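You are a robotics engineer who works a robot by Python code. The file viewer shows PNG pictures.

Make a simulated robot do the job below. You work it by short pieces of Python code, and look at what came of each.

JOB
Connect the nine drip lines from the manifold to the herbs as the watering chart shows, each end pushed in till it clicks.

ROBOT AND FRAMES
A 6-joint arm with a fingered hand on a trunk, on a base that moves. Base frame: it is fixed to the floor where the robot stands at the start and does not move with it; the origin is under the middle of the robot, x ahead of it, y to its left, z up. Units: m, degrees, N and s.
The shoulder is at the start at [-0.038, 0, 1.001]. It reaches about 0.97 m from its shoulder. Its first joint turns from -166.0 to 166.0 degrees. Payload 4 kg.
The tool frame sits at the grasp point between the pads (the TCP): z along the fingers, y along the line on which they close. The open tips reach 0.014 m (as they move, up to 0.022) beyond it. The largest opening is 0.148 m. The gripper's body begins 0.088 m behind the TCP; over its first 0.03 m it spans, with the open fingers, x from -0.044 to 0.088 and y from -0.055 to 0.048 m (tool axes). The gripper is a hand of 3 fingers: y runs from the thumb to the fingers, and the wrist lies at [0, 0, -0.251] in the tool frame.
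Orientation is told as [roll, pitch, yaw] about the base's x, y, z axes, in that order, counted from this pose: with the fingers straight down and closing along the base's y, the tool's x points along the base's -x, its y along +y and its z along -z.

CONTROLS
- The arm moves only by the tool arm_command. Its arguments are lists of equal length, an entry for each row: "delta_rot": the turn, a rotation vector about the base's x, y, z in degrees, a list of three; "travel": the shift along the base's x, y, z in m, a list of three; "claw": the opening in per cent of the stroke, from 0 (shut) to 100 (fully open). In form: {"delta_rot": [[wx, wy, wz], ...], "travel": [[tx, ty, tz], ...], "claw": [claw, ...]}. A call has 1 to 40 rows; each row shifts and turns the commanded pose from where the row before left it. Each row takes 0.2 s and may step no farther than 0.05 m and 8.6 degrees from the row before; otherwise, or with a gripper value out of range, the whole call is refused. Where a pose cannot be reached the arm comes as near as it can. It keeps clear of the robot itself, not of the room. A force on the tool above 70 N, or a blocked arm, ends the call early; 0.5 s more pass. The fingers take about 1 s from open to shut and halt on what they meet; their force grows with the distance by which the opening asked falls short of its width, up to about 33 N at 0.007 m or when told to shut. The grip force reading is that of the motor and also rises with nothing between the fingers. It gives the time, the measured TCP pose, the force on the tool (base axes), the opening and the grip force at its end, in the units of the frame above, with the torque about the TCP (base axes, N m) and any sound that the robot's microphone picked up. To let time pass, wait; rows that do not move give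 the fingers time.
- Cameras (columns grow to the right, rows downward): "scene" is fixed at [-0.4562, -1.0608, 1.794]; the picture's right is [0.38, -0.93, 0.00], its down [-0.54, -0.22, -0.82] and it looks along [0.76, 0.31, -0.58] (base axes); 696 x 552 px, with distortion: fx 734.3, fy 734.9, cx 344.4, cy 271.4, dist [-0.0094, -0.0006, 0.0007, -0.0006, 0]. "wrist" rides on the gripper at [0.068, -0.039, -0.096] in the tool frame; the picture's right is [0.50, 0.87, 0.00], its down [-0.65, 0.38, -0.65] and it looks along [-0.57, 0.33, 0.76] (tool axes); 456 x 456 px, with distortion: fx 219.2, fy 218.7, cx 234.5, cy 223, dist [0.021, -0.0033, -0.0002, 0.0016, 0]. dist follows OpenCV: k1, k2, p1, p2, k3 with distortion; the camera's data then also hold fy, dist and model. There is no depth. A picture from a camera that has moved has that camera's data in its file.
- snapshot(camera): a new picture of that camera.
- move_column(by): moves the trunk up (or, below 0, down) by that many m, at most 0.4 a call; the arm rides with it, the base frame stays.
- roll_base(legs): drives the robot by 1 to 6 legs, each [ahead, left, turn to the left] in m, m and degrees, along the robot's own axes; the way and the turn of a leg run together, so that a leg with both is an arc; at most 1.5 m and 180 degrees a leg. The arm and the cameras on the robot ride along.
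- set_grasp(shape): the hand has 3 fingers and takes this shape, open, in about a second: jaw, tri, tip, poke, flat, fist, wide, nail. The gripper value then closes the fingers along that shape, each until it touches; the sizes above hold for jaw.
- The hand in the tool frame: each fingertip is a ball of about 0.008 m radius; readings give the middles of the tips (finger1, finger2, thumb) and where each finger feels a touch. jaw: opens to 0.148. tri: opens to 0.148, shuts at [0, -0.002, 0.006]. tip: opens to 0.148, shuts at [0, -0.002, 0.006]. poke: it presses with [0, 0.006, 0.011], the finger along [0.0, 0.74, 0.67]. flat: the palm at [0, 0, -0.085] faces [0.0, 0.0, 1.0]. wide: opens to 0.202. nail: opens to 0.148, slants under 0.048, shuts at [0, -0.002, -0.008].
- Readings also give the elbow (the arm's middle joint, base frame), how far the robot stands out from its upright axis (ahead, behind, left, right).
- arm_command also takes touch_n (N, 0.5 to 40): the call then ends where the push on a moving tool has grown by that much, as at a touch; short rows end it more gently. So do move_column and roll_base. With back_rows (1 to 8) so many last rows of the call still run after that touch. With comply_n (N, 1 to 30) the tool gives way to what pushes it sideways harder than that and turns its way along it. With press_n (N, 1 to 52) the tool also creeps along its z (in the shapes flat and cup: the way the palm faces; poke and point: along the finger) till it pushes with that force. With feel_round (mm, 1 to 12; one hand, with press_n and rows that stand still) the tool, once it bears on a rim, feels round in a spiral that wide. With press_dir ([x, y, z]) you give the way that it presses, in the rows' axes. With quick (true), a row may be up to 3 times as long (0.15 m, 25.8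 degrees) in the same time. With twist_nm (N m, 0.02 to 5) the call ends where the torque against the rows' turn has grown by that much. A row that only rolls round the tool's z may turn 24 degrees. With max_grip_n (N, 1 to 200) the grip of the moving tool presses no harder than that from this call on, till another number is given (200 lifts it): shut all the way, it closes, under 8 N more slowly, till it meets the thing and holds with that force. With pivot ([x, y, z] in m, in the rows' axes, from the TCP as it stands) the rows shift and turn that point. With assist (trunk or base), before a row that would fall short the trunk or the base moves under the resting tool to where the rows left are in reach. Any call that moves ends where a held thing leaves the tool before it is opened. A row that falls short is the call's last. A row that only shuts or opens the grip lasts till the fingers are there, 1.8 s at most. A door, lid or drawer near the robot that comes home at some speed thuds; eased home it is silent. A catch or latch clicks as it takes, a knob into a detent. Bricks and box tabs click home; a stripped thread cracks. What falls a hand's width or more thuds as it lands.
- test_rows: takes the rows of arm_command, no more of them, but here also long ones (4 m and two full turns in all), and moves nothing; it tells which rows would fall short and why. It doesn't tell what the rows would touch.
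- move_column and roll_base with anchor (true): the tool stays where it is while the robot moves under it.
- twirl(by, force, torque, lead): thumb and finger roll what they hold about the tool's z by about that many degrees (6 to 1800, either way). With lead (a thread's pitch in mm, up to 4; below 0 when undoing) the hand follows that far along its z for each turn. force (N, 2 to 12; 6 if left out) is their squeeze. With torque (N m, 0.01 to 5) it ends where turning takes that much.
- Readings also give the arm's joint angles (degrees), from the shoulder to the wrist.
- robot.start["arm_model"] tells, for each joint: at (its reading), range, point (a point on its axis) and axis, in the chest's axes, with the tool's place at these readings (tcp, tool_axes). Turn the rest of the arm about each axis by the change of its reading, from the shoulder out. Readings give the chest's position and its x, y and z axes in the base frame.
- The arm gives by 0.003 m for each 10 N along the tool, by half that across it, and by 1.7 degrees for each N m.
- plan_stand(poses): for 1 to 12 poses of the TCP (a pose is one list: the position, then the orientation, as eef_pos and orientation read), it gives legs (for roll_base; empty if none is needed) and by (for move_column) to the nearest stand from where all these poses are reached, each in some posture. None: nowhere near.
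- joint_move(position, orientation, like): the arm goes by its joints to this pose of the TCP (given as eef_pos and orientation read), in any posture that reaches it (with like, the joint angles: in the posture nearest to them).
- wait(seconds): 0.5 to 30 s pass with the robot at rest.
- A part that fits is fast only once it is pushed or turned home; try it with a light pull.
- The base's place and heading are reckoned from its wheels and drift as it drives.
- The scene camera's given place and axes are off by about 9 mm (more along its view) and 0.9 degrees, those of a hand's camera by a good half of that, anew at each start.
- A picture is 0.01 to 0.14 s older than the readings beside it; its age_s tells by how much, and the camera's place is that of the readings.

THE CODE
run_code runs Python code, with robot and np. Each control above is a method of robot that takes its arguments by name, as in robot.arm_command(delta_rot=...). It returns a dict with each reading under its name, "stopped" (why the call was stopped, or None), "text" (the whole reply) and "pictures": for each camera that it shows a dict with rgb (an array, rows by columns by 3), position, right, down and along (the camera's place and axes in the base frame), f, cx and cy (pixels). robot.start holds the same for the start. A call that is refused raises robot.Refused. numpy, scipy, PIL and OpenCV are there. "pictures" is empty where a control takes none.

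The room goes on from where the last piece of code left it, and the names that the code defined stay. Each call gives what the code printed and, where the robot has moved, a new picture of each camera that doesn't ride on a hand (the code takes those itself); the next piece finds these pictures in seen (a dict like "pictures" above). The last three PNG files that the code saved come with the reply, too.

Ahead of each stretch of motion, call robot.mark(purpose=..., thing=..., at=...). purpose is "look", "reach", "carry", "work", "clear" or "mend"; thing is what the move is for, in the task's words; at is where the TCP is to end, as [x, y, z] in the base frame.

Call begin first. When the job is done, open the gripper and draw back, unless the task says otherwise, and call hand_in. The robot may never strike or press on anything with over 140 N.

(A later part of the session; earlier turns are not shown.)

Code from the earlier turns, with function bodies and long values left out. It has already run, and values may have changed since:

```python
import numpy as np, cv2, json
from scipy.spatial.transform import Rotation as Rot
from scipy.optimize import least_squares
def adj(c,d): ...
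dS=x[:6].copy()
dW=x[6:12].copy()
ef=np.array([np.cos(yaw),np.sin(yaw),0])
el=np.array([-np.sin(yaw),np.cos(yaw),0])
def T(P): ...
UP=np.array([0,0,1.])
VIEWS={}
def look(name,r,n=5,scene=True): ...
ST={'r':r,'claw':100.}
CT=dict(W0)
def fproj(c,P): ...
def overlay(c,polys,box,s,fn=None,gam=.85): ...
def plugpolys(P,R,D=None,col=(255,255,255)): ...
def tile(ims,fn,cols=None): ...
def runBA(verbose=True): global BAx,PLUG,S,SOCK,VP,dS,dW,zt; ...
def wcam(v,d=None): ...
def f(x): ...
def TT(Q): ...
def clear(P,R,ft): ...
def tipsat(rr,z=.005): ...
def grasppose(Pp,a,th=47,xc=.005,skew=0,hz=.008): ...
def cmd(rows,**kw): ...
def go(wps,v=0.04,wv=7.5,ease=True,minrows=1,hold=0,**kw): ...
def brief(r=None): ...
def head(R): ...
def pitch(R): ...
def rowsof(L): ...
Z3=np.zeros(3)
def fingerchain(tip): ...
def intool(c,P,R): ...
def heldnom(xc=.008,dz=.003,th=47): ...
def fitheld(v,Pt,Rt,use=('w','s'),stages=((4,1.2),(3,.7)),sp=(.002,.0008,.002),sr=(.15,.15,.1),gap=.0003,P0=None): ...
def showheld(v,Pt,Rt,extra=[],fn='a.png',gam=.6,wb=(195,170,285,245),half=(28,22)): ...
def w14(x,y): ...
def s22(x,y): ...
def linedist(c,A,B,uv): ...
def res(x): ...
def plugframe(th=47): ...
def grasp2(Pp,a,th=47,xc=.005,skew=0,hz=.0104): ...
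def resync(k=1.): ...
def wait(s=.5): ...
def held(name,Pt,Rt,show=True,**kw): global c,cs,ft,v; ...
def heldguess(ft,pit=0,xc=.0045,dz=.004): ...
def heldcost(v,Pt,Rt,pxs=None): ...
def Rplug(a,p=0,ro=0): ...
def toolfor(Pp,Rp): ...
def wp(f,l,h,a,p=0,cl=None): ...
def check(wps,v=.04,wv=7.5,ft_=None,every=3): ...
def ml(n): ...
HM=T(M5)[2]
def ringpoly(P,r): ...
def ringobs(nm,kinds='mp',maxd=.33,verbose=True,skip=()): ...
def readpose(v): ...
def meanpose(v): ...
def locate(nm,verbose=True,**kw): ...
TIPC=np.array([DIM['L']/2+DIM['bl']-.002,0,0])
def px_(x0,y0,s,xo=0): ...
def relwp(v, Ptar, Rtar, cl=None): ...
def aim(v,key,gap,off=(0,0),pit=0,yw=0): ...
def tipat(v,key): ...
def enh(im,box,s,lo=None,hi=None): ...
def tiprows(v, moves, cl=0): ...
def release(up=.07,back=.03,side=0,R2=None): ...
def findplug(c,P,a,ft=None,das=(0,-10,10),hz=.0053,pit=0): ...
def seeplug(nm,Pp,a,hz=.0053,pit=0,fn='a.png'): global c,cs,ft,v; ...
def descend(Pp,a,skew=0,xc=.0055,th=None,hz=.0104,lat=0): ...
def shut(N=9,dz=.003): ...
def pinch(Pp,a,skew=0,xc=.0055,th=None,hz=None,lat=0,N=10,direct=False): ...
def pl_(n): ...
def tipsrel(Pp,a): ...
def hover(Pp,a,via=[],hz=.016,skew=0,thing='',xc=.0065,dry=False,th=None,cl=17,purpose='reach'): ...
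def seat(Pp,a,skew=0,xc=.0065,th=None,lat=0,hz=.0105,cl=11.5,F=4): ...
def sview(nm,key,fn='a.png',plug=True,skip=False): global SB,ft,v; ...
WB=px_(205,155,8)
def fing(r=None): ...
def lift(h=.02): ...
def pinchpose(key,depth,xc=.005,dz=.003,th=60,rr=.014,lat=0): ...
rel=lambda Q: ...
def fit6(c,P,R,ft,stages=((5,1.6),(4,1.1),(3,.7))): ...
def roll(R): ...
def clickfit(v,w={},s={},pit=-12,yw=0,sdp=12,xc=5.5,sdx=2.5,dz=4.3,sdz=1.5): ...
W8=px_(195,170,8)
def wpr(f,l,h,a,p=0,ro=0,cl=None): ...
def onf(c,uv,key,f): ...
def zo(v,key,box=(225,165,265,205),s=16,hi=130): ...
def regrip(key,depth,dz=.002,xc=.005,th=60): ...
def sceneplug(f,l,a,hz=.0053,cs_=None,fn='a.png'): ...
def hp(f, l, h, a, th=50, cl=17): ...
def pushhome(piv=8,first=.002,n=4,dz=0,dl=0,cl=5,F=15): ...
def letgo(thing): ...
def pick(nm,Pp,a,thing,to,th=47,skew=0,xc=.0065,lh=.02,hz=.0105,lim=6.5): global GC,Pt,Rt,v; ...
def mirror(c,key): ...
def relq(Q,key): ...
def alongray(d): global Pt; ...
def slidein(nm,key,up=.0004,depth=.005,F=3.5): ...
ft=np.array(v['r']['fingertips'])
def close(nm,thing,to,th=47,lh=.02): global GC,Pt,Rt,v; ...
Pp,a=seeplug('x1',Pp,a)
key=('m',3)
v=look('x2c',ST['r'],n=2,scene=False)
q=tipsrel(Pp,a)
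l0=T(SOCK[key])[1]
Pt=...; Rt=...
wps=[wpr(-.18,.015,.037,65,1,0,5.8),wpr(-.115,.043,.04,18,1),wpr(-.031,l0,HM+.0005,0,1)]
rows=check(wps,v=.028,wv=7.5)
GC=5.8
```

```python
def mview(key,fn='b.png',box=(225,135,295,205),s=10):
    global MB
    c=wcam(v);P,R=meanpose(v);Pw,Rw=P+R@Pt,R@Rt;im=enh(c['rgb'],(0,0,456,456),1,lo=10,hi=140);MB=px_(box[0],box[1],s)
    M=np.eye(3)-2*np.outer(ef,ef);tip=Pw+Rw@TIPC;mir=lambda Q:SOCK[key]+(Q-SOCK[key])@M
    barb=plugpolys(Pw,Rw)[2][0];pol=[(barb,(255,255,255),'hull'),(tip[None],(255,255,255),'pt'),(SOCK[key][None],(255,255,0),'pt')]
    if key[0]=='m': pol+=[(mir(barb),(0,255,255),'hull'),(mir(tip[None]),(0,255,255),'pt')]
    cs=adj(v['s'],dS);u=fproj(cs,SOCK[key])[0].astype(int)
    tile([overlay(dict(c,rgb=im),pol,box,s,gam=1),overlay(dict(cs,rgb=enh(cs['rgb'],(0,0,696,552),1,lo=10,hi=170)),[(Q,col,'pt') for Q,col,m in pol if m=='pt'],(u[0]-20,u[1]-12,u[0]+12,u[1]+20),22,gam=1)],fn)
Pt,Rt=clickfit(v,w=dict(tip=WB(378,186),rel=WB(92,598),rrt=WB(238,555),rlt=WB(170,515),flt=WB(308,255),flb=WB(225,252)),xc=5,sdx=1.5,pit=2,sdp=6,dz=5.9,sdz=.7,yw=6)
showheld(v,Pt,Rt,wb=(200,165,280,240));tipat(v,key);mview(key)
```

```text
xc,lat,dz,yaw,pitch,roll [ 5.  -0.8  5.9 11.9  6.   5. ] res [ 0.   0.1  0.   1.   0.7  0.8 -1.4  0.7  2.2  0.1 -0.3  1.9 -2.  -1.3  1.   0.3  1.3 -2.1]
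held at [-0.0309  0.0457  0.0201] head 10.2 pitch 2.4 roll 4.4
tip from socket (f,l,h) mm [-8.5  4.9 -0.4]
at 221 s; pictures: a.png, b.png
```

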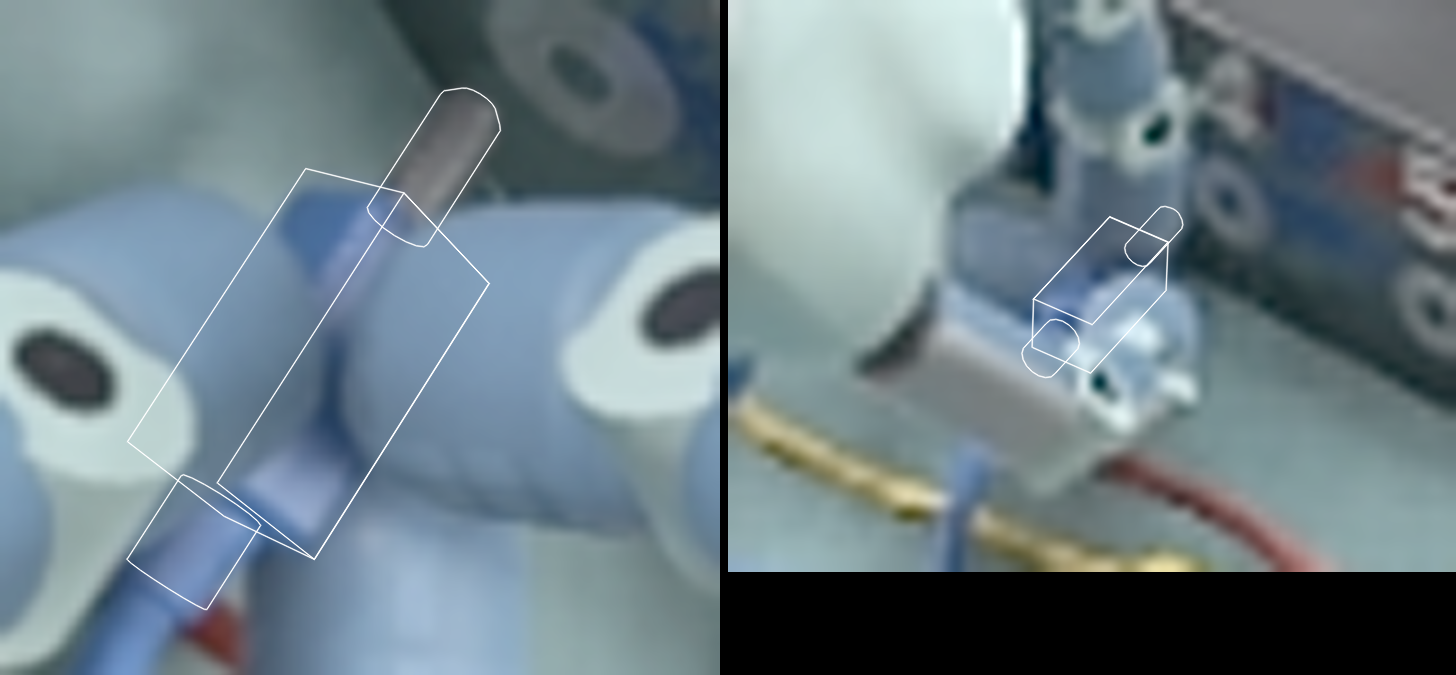

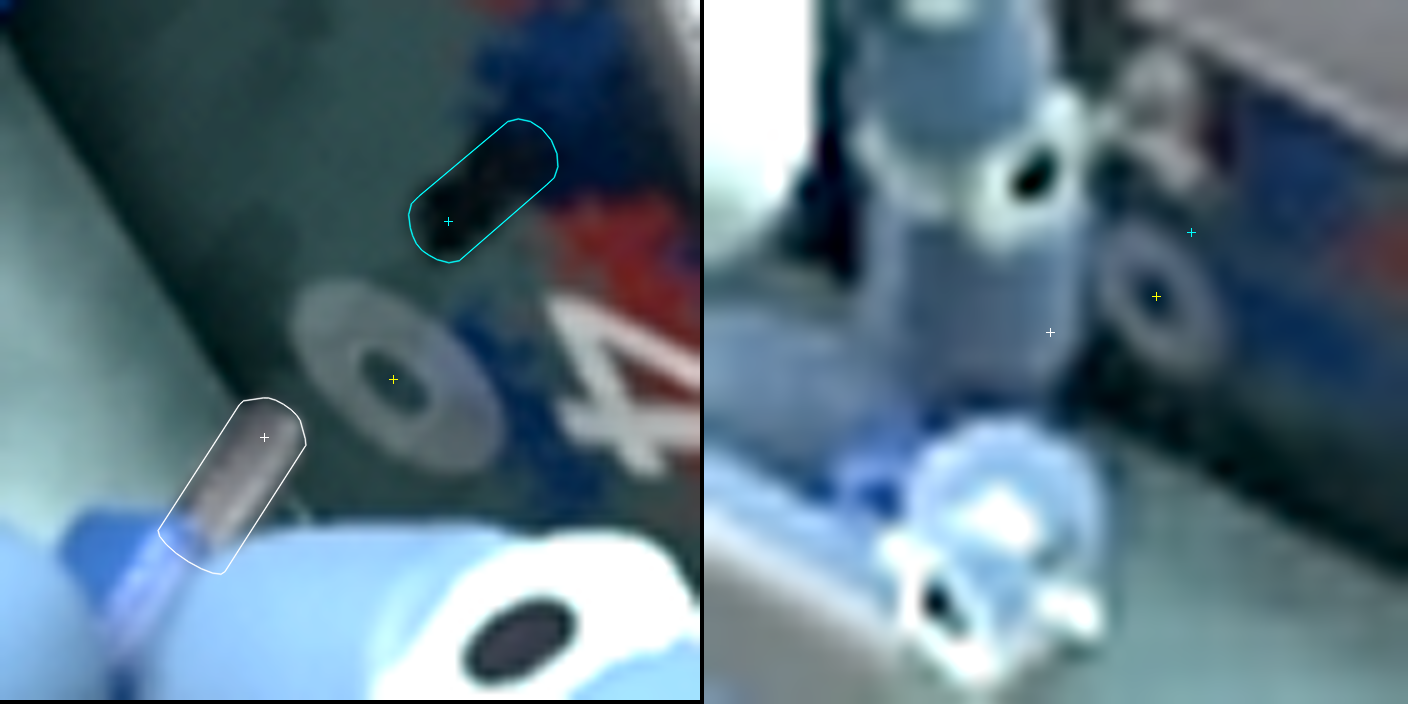

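```python
robot.mark(purpose='work',thing='blue line into outlet 4',at=list(SOCK[key]-ef*.015+UP*.01))
GC=4.8;w=aim(v,key,.004,off=(0,.0004),pit=2,yw=2)
r=go([(w[0],w[1],GC)],v=.005,wv=4,max_grip_n=5);brief();fing()
sview('x4',key);mview(key)
```

```text
t 222.6 T [-0.0335  0.0454  0.0355] err mm [-0.1 -0.2 -1.4] F(f,l,z) [ 0.1 -0.9  0.6] open 0.0075 grip 0.1 stop None
   fingertips: [[0.0097, 0.006, 0.0056], [-0.0115, 0.0057, 0.0073], [-0.0001, -0.0126, 0.0072]] | touch: [-, [-0.0089, 0.0011, 0.0057], [-0.0013, -0.0099, 0.0068]] | joint angles: [-9.7, 46.3, 0.0, 119.7, 24.3, -35.6, 53.5]
   r [11.4 12.8 12.6] z [5.6 7.3 7.2] AB 21.6 heights [39.2 25.3 25.9]
located by 1 rings: shift [ 0.3 -0.7  0.1] sd [0.7 0.2 1.3] rot [-0.   -0.   -0.01] res 0.0
tip from socket (f,l,h) mm [-1.8 -0.9  0.9]
at 224 s; pictures: scene, a.png, b.png
```

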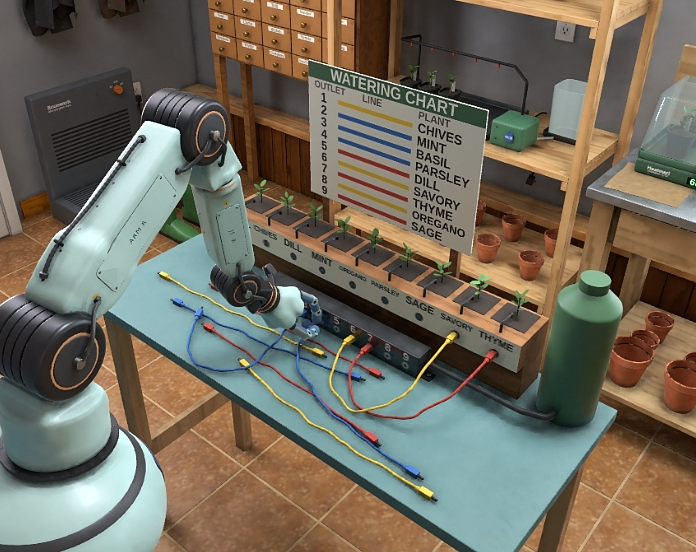

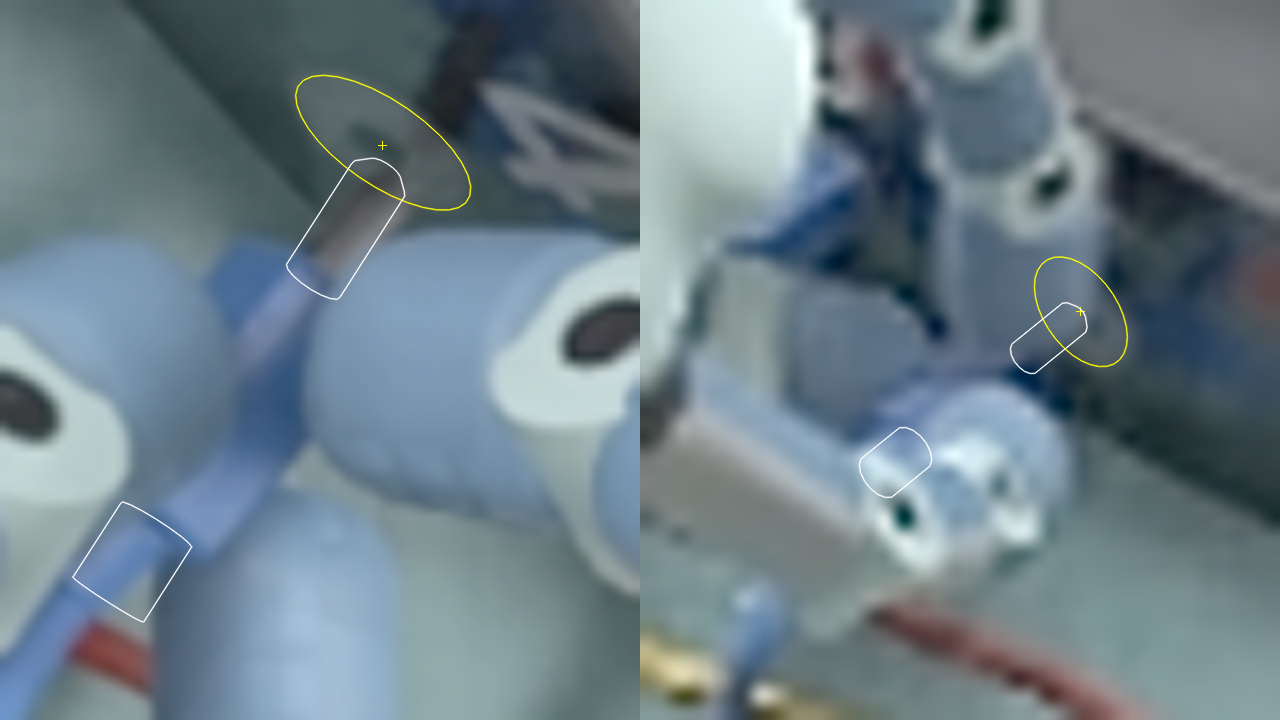

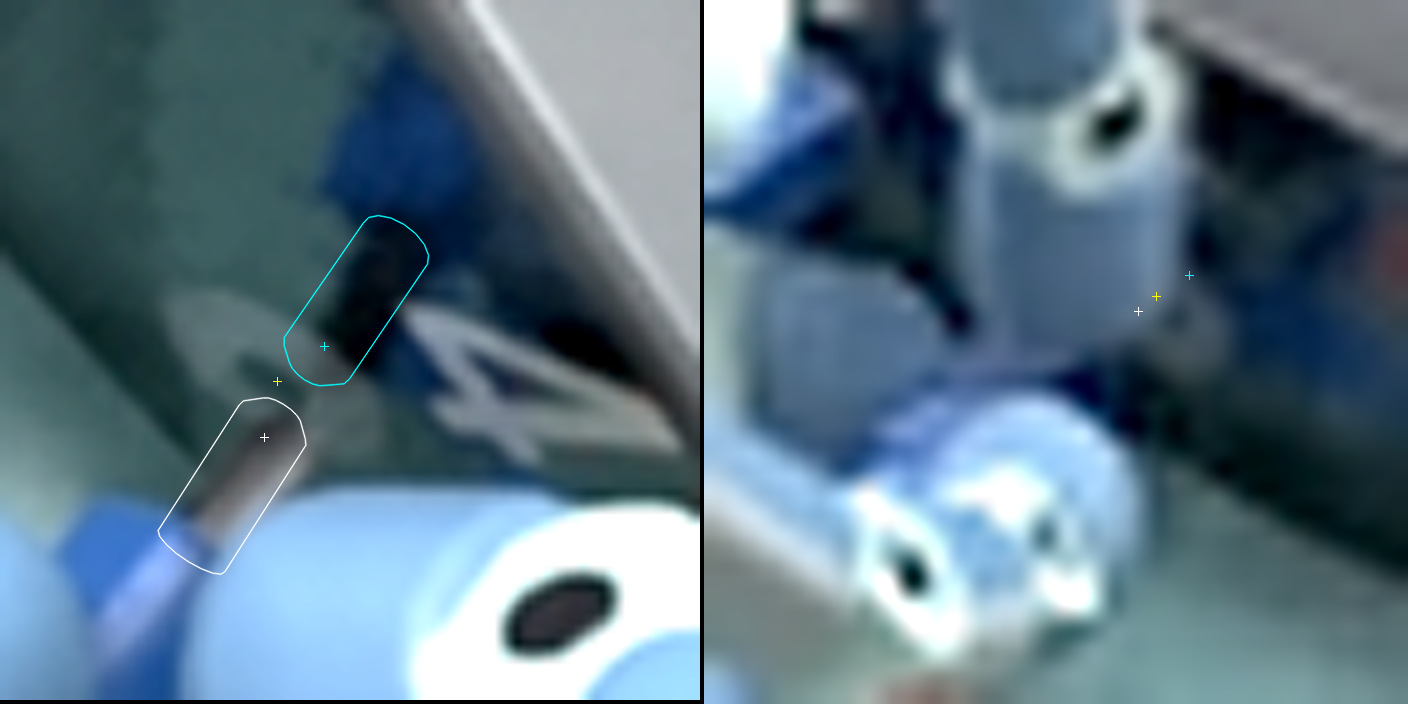

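```python
GC=2
r=cmd(rowsof([(el*.0015,GC),(Z3,GC)]),max_grip_n=5);brief();fing()
sview('x5',key);mview(key)
```

```text
t 224.5 T [-0.0325  0.047   0.0356] err mm [ 0.8 -0.4 -1.3] F(f,l,z) [-0.4 -0.2 -0.4] open 0.007 grip 5.3 stop None
   fingertips: [[0.0058, 0.0025, 0.0042], [-0.0099, 0.0088, 0.0065], [0.0002, -0.0118, 0.0057]] | touch: [[0.0021, 0.0028, 0.0122], [-0.0072, 0.0016, 0.0057], [-0.0021, -0.0085, 0.0067]] | joint angles: [-9.9, 46.3, 0.0, 119.7, 24.5, -35.7, 53.4]
   r [ 6.3 13.2 11.8] z [4.2 6.5 5.7] AB 23.0 heights [36.8 28.  27.5]
located by 2 rings: shift [-0.  -1.   0.1] sd [0.2 0.1 0.3] rot [ 0.02 -0.01 -0.07] res 0.2
tip from socket (f,l,h) mm [-2.3  0.9  1.5]
at 225 s; pictures: scene, a.png, b.png
```

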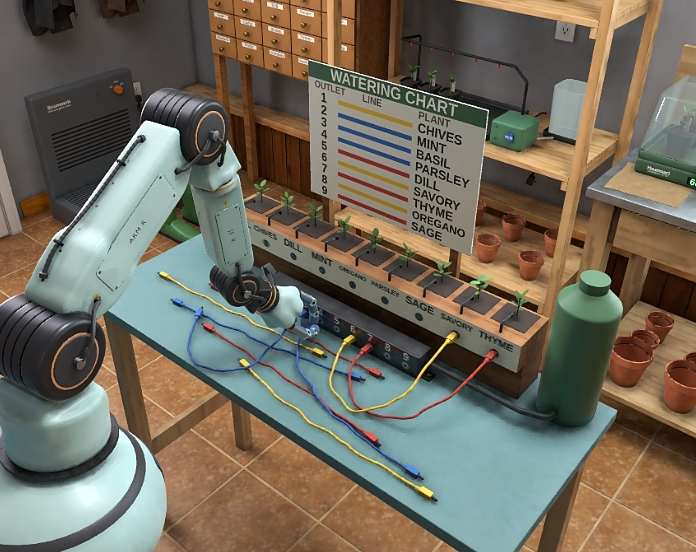

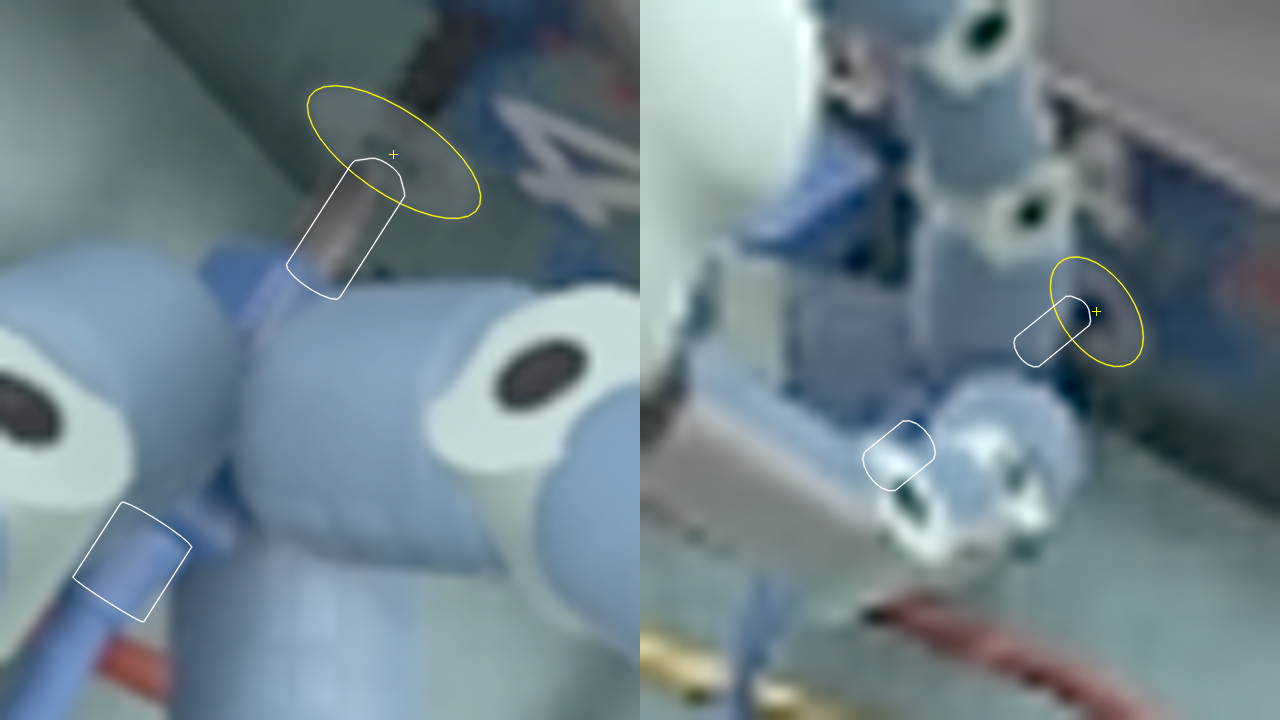

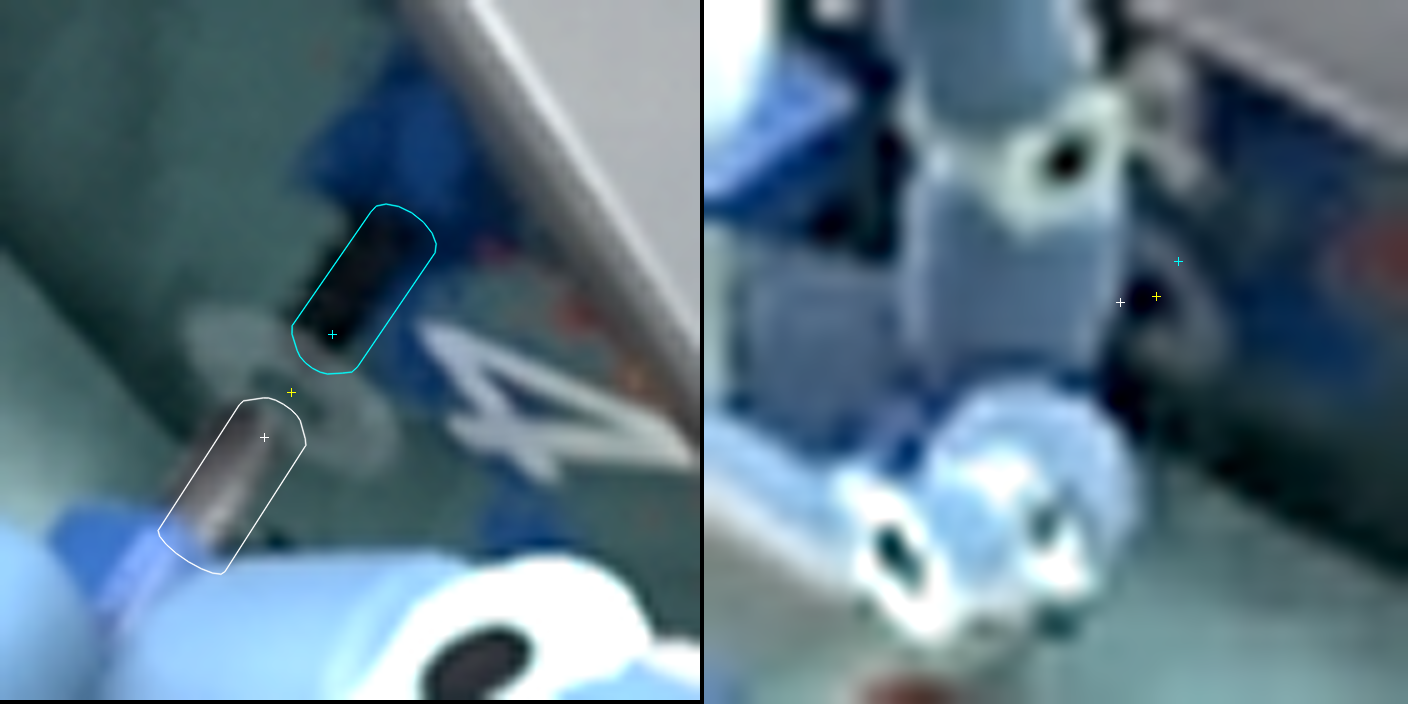

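```python
def settip(uv,prior=(.0004,.0005,.002)):
    # turn the modelled plug about the pinch so that its tip is seen at uv (pitch gives way most easily)
    global Pt,Rt
    ft=np.array(v['r']['fingertips']);mid=(ft[1]+ft[2])/2;ct=adj(CT,dW);tip=Pt+Rt@TIPC
    s=least_squares(lambda x:np.r_[(fproj(ct,tip+Rt@x)[0]-uv)/.3,x/np.array(prior)],np.zeros(3),x_scale=.001).x
    R2=Rt@Rot.from_rotvec([0,-s[2]/.027,s[1]/.027]).as_matrix();Pt=tip+Rt@s-R2@TIPC;Rt=R2;print('tip moved',(s*1e3).round(1))
settip(MB(243,432));tipat(v,key)
r=slidein('x6',key);mview(key)
```

```text
tip moved [-0.   0.1 -1.9]
tip from socket (f,l,h) mm [-2.2  1.2 -0.5]
t 226.1 T [-0.0297  0.0456  0.0381] err mm [0. 0. 0.] F(f,l,z) [-2.3  0.5  0.9] open 0.0077 grip 4.4 stop stopped in row 5: the force on the tool changed by as much as was asked; the commanded pose now lies on the row's line, as far along as the tool got
   fingertips: [[0.0038, 0.0022, 0.0027], [-0.0113, 0.0057, 0.0064], [0.0002, -0.0118, 0.0057]] | touch: [-, [-0.0083, 0.0003, 0.0051], [-0.0013, -0.0093, 0.0066]] | joint angles: [-9.7, 46.2, 0.0, 119.1, 24.7, -34.9, 52.9] | stopped in row 5: the force on the tool changed by as much as was asked; the commanded pose now lies on the row's line, as far along as the tool got
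   r [ 4.4 12.7 11.8] z [2.7 6.4 5.7] AB 21.0 heights [39.1 28.7 30. ]
located by 1 rings: shift [ 0.6 -0.4  0.2] sd [0.7 0.2 1.4] rot [ 0.   -0.   -0.01] res 0.0
tip from socket (f,l,h) mm [ 1.9 -0.   1.5]
at 226 s; pictures: scene, a.png, b.png
```

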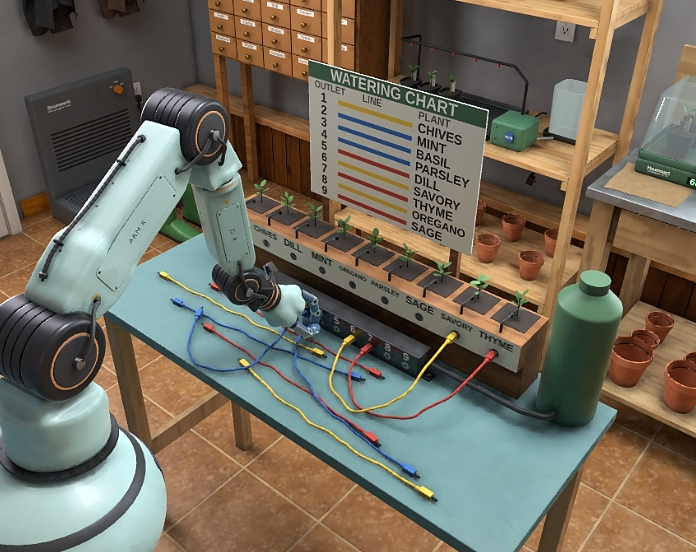

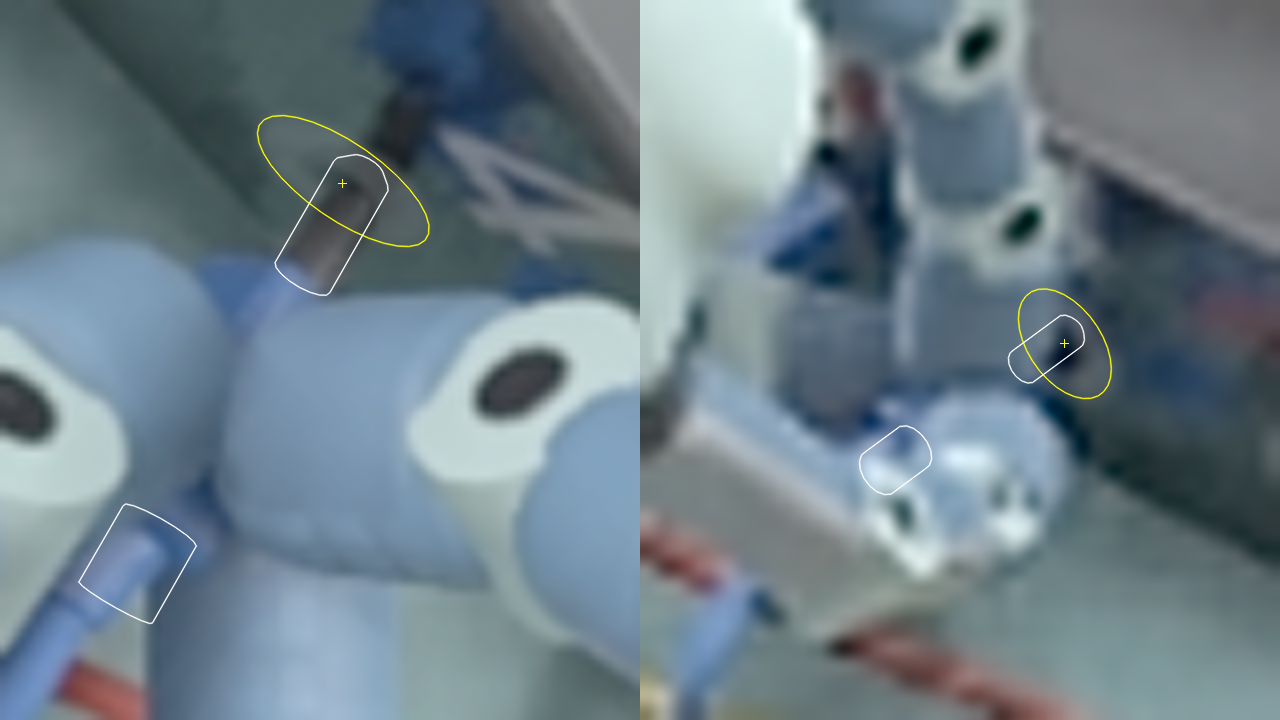

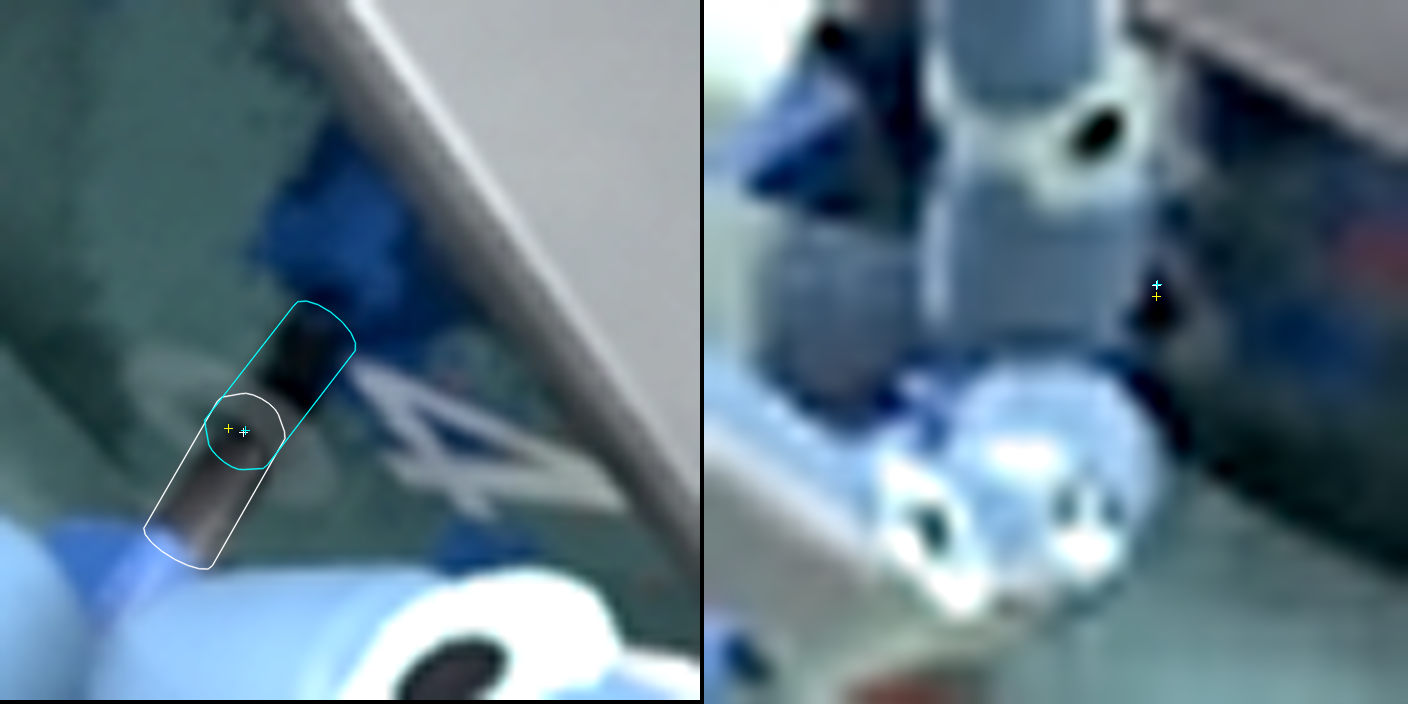

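```python
locate('x6');tipat(v,key)
tile([zo(VIEWS['x5'],key,box=(228,158,268,198)),zo(v,key,box=(228,158,268,198))],'b.png')
P,R=meanpose(v);print('tips rel socket',((TT(P+ft@R.T)-T(SOCK[key]))*1e3).round(1))
```

```text
['m2 dl0.5 dh-1.5 r[8.6 3. ] e3', 'm4 dl-1.6 dh-1.2 r[9.3 3.5] e5']
located by 1 rings: shift [ 0.6 -0.4  0.2] sd [0.7 0.2 1.4] rot [ 0.   -0.   -0.01] res 0.0
tip from socket (f,l,h) mm [ 1.9 -0.   1.5]
tips rel socket [[-23.8  -1.1  17.4]
 [-31.3 -10.6   7. ]
 [-27.3   9.9   8.3]]
at 226 s; pictures: b.png
```

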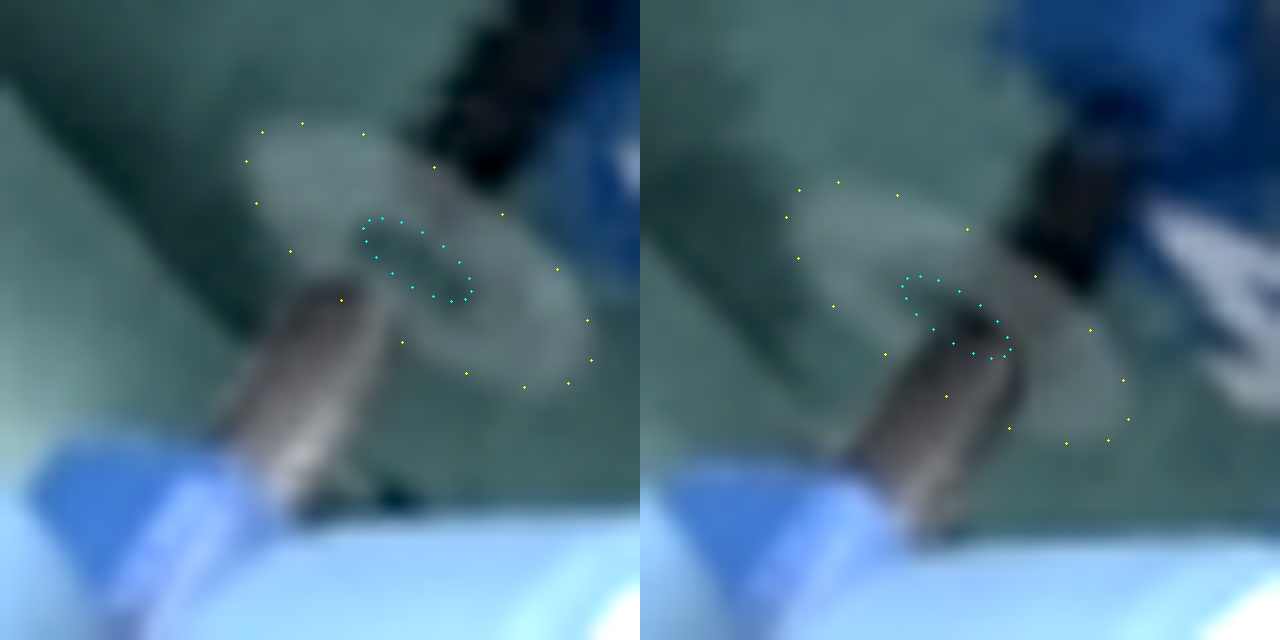

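```python
r=cmd(rowsof([(el*.0007-UP*.0003,GC)]*3+[(Z3,GC)]*2),press_n=3,press_dir=list(ef));brief();fing()
sview('x7',key,skip=True)
tile([zo(VIEWS['x6'],key,box=(228,158,268,198)),zo(v,key,box=(228,158,268,198))],'b.png')
```

```text
t 227.3 T [-0.0281  0.0471  0.0379] err mm [0. 0. 0.] F(f,l,z) [-1.8 -0.4  0.3] open 0.0077 grip 5.1 stop None
   fingertips: [[0.0038, 0.0022, 0.0027], [-0.0113, 0.0057, 0.0064], [0.0002, -0.0118, 0.0057]] | touch: [-, [-0.0087, 0.0012, 0.006], [-0.0016, -0.0094, 0.0057]] | joint angles: [-9.9, 46.3, 0.0, 118.9, 25.1, -34.8, 52.7]
   r [ 4.4 12.7 11.8] z [2.7 6.4 5.7] AB 21.0 heights [38.9 28.5 29.8]
located by 1 rings: shift [ 0.3 -0.8  0.1] sd [0.7 0.2 1.4] rot [-0.   -0.   -0.01] res 0.0
tip from socket (f,l,h) mm [2.3 1.7 1. ]
at 227 s; pictures: scene, a.png, b.png
```

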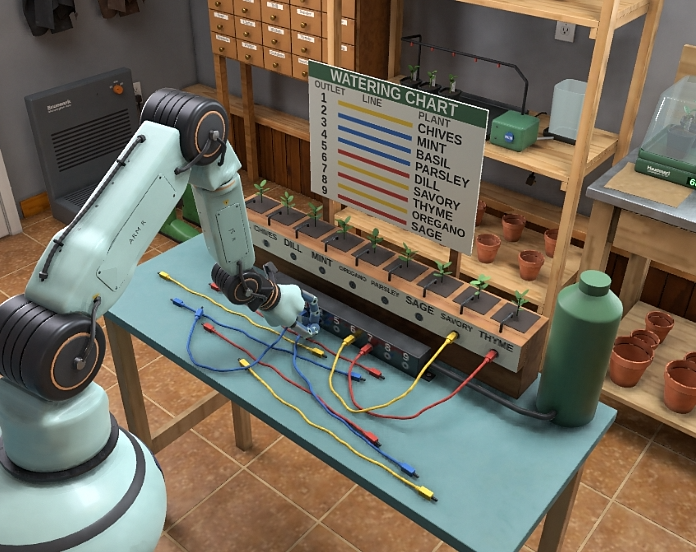

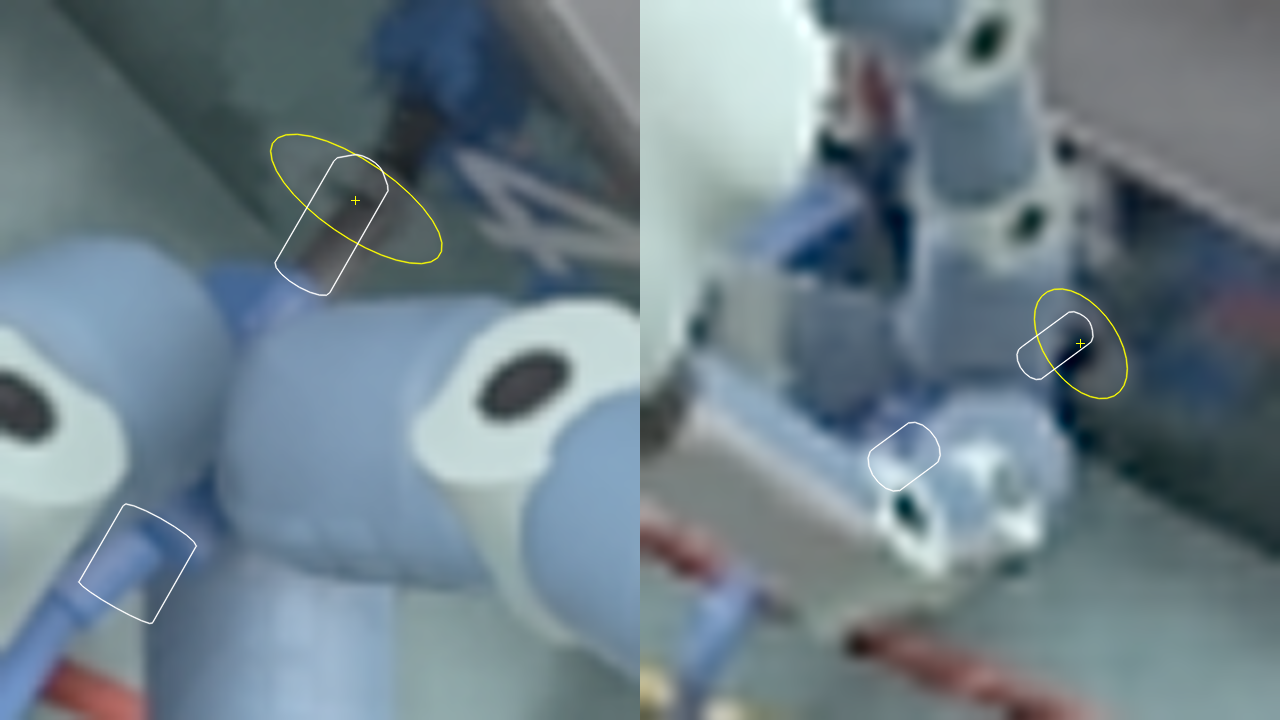

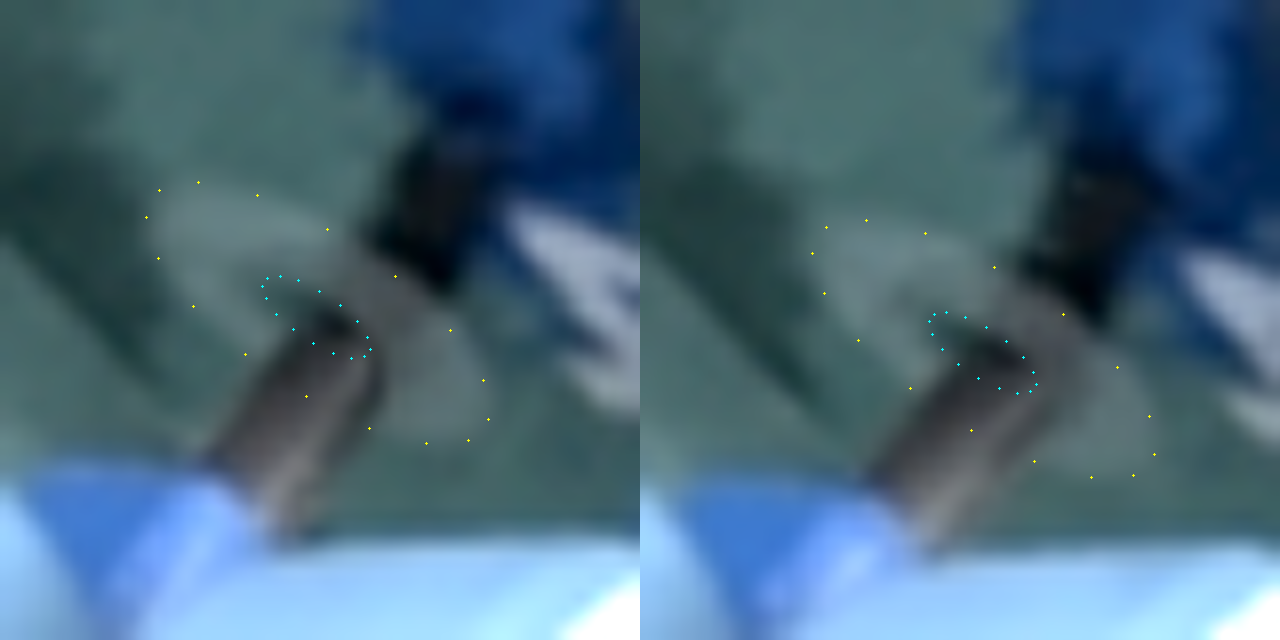

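```python
r=cmd(rowsof([(-ef*.0022,GC),(Z3,GC)]));brief();fing()
sview('x8',key);mview(key,box=(228,150,278,200),s=14)
```

```text
t 227.9 T [-0.0313  0.048   0.0364] err mm [-0.6  1.1 -1.5] F(f,l,z) [ 1.   0.3 -0.8] open 0.0077 grip 5.1 stop None
   fingertips: [[0.0038, 0.0022, 0.0027], [-0.0113, 0.0057, 0.0064], [0.0002, -0.0118, 0.0057]] | touch: [[0.0017, -0.0017, 0.0088], [-0.0075, 0.002, 0.0061], [-0.0019, -0.009, 0.0071]] | joint angles: [-10.0, 46.3, 0.0, 119.3, 24.8, -35.3, 53.0]
   r [ 4.4 12.7 11.8] z [2.7 6.4 5.7] AB 21.0 heights [37.4 27.  28.3]
located by 1 rings: shift [ 1.  -1.1  0.4] sd [0.7 0.2 1.4] rot [ 0.   -0.01 -0.03] res 0.1
tip from socket (f,l,h) mm [0.4 1.9 0. ]
at 228 s; pictures: scene, a.png, b.png
```

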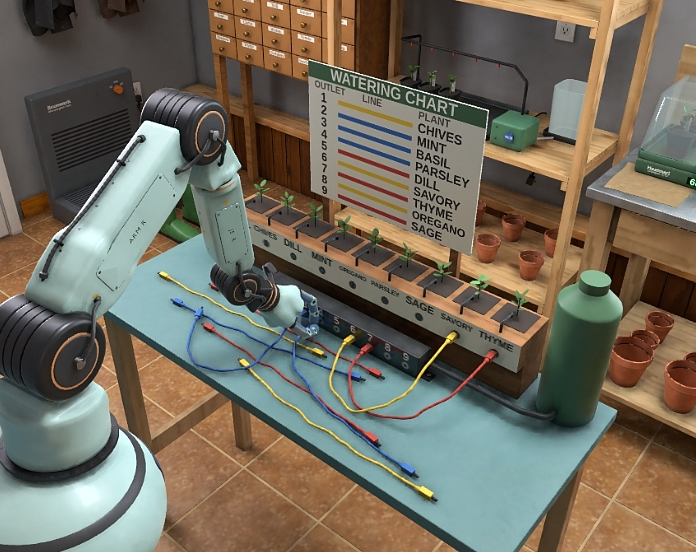

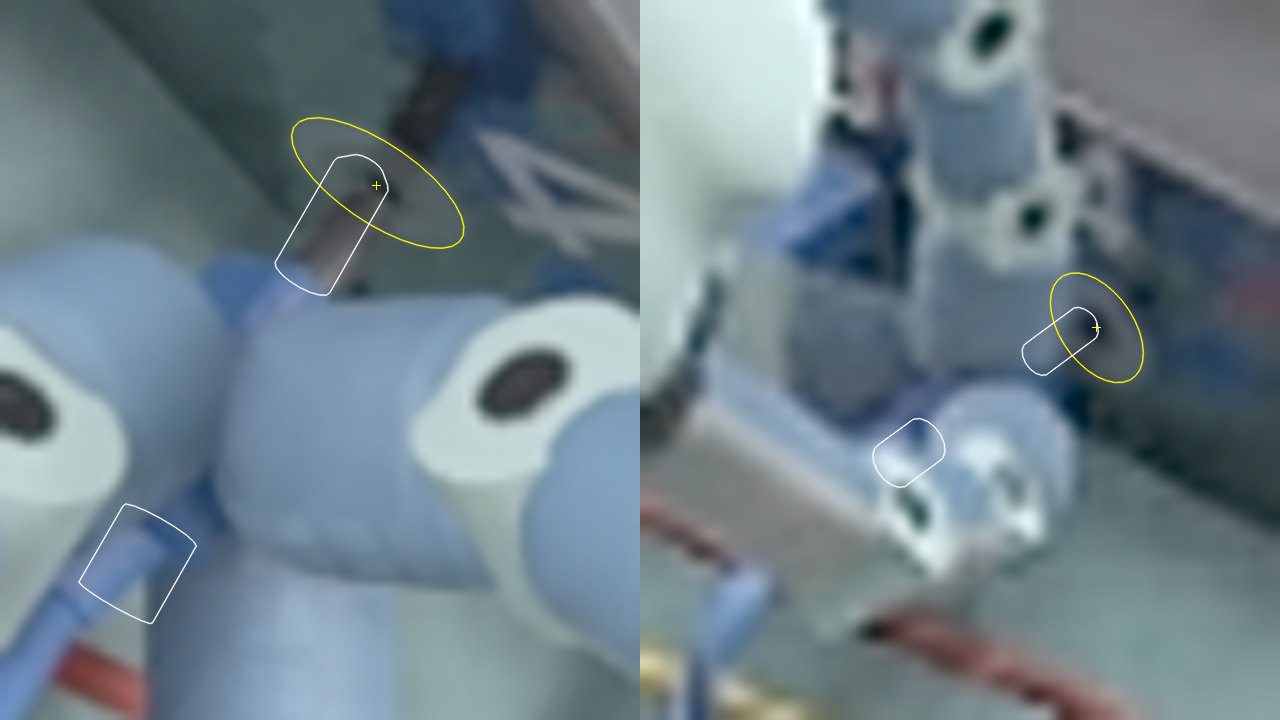

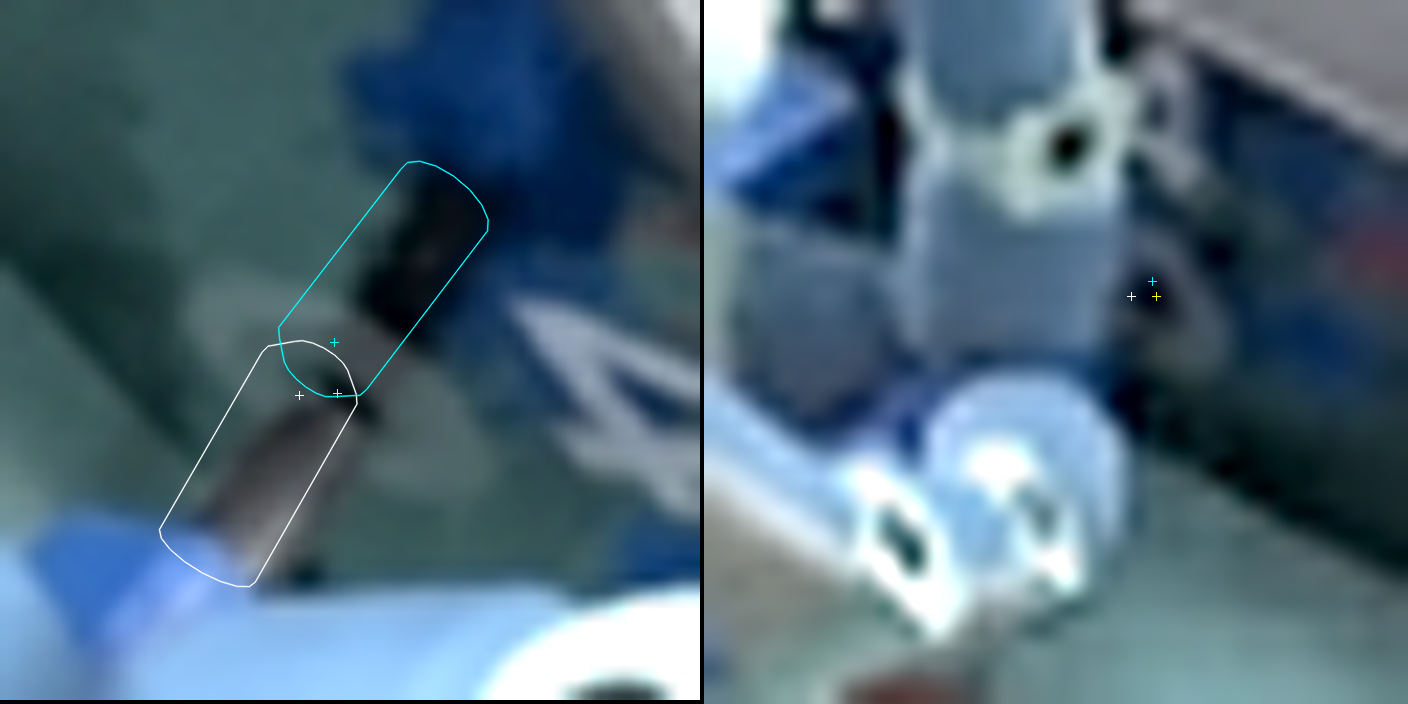

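```python
r=cmd(rowsof([(el*.0006+ef*.001,GC),(ef*.002,GC),(ef*.002,GC),(ef*.002,GC)]),touch_n=4);brief();fing()
sview('x9',key,skip=True)
tile([zo(VIEWS['x8'],key,box=(228,158,268,198)),zo(v,key,box=(228,158,268,198))],'b.png')
```

```text
t 229.0 T [-0.0252  0.0476  0.0385] err mm [-1.8  0.5  0.6] F(f,l,z) [-4.2  0.5 -0.8] open 0.0078 grip 5.0 stop None
   fingertips: [[0.0041, 0.0025, 0.0017], [-0.0113, 0.0057, 0.0064], [0.0002, -0.0118, 0.0057]] | touch: [-, [-0.0077, 0.0006, 0.0045], [-0.0009, -0.0089, 0.0066]] | joint angles: [-9.9, 46.4, 0.0, 118.2, 25.4, -34.3, 52.3]
   r [ 4.8 12.7 11.8] z [1.7 6.4 5.7] AB 21.0 heights [40.6 29.1 30.4]
located by 1 rings: shift [-0.3 -0.7 -0.2] sd [0.7 0.2 1.4] rot [-0.01  0.    0.  ] res 0.0
tip from socket (f,l,h) mm [5.4 2.5 1.1]
at 229 s; pictures: scene, a.png, b.png
```

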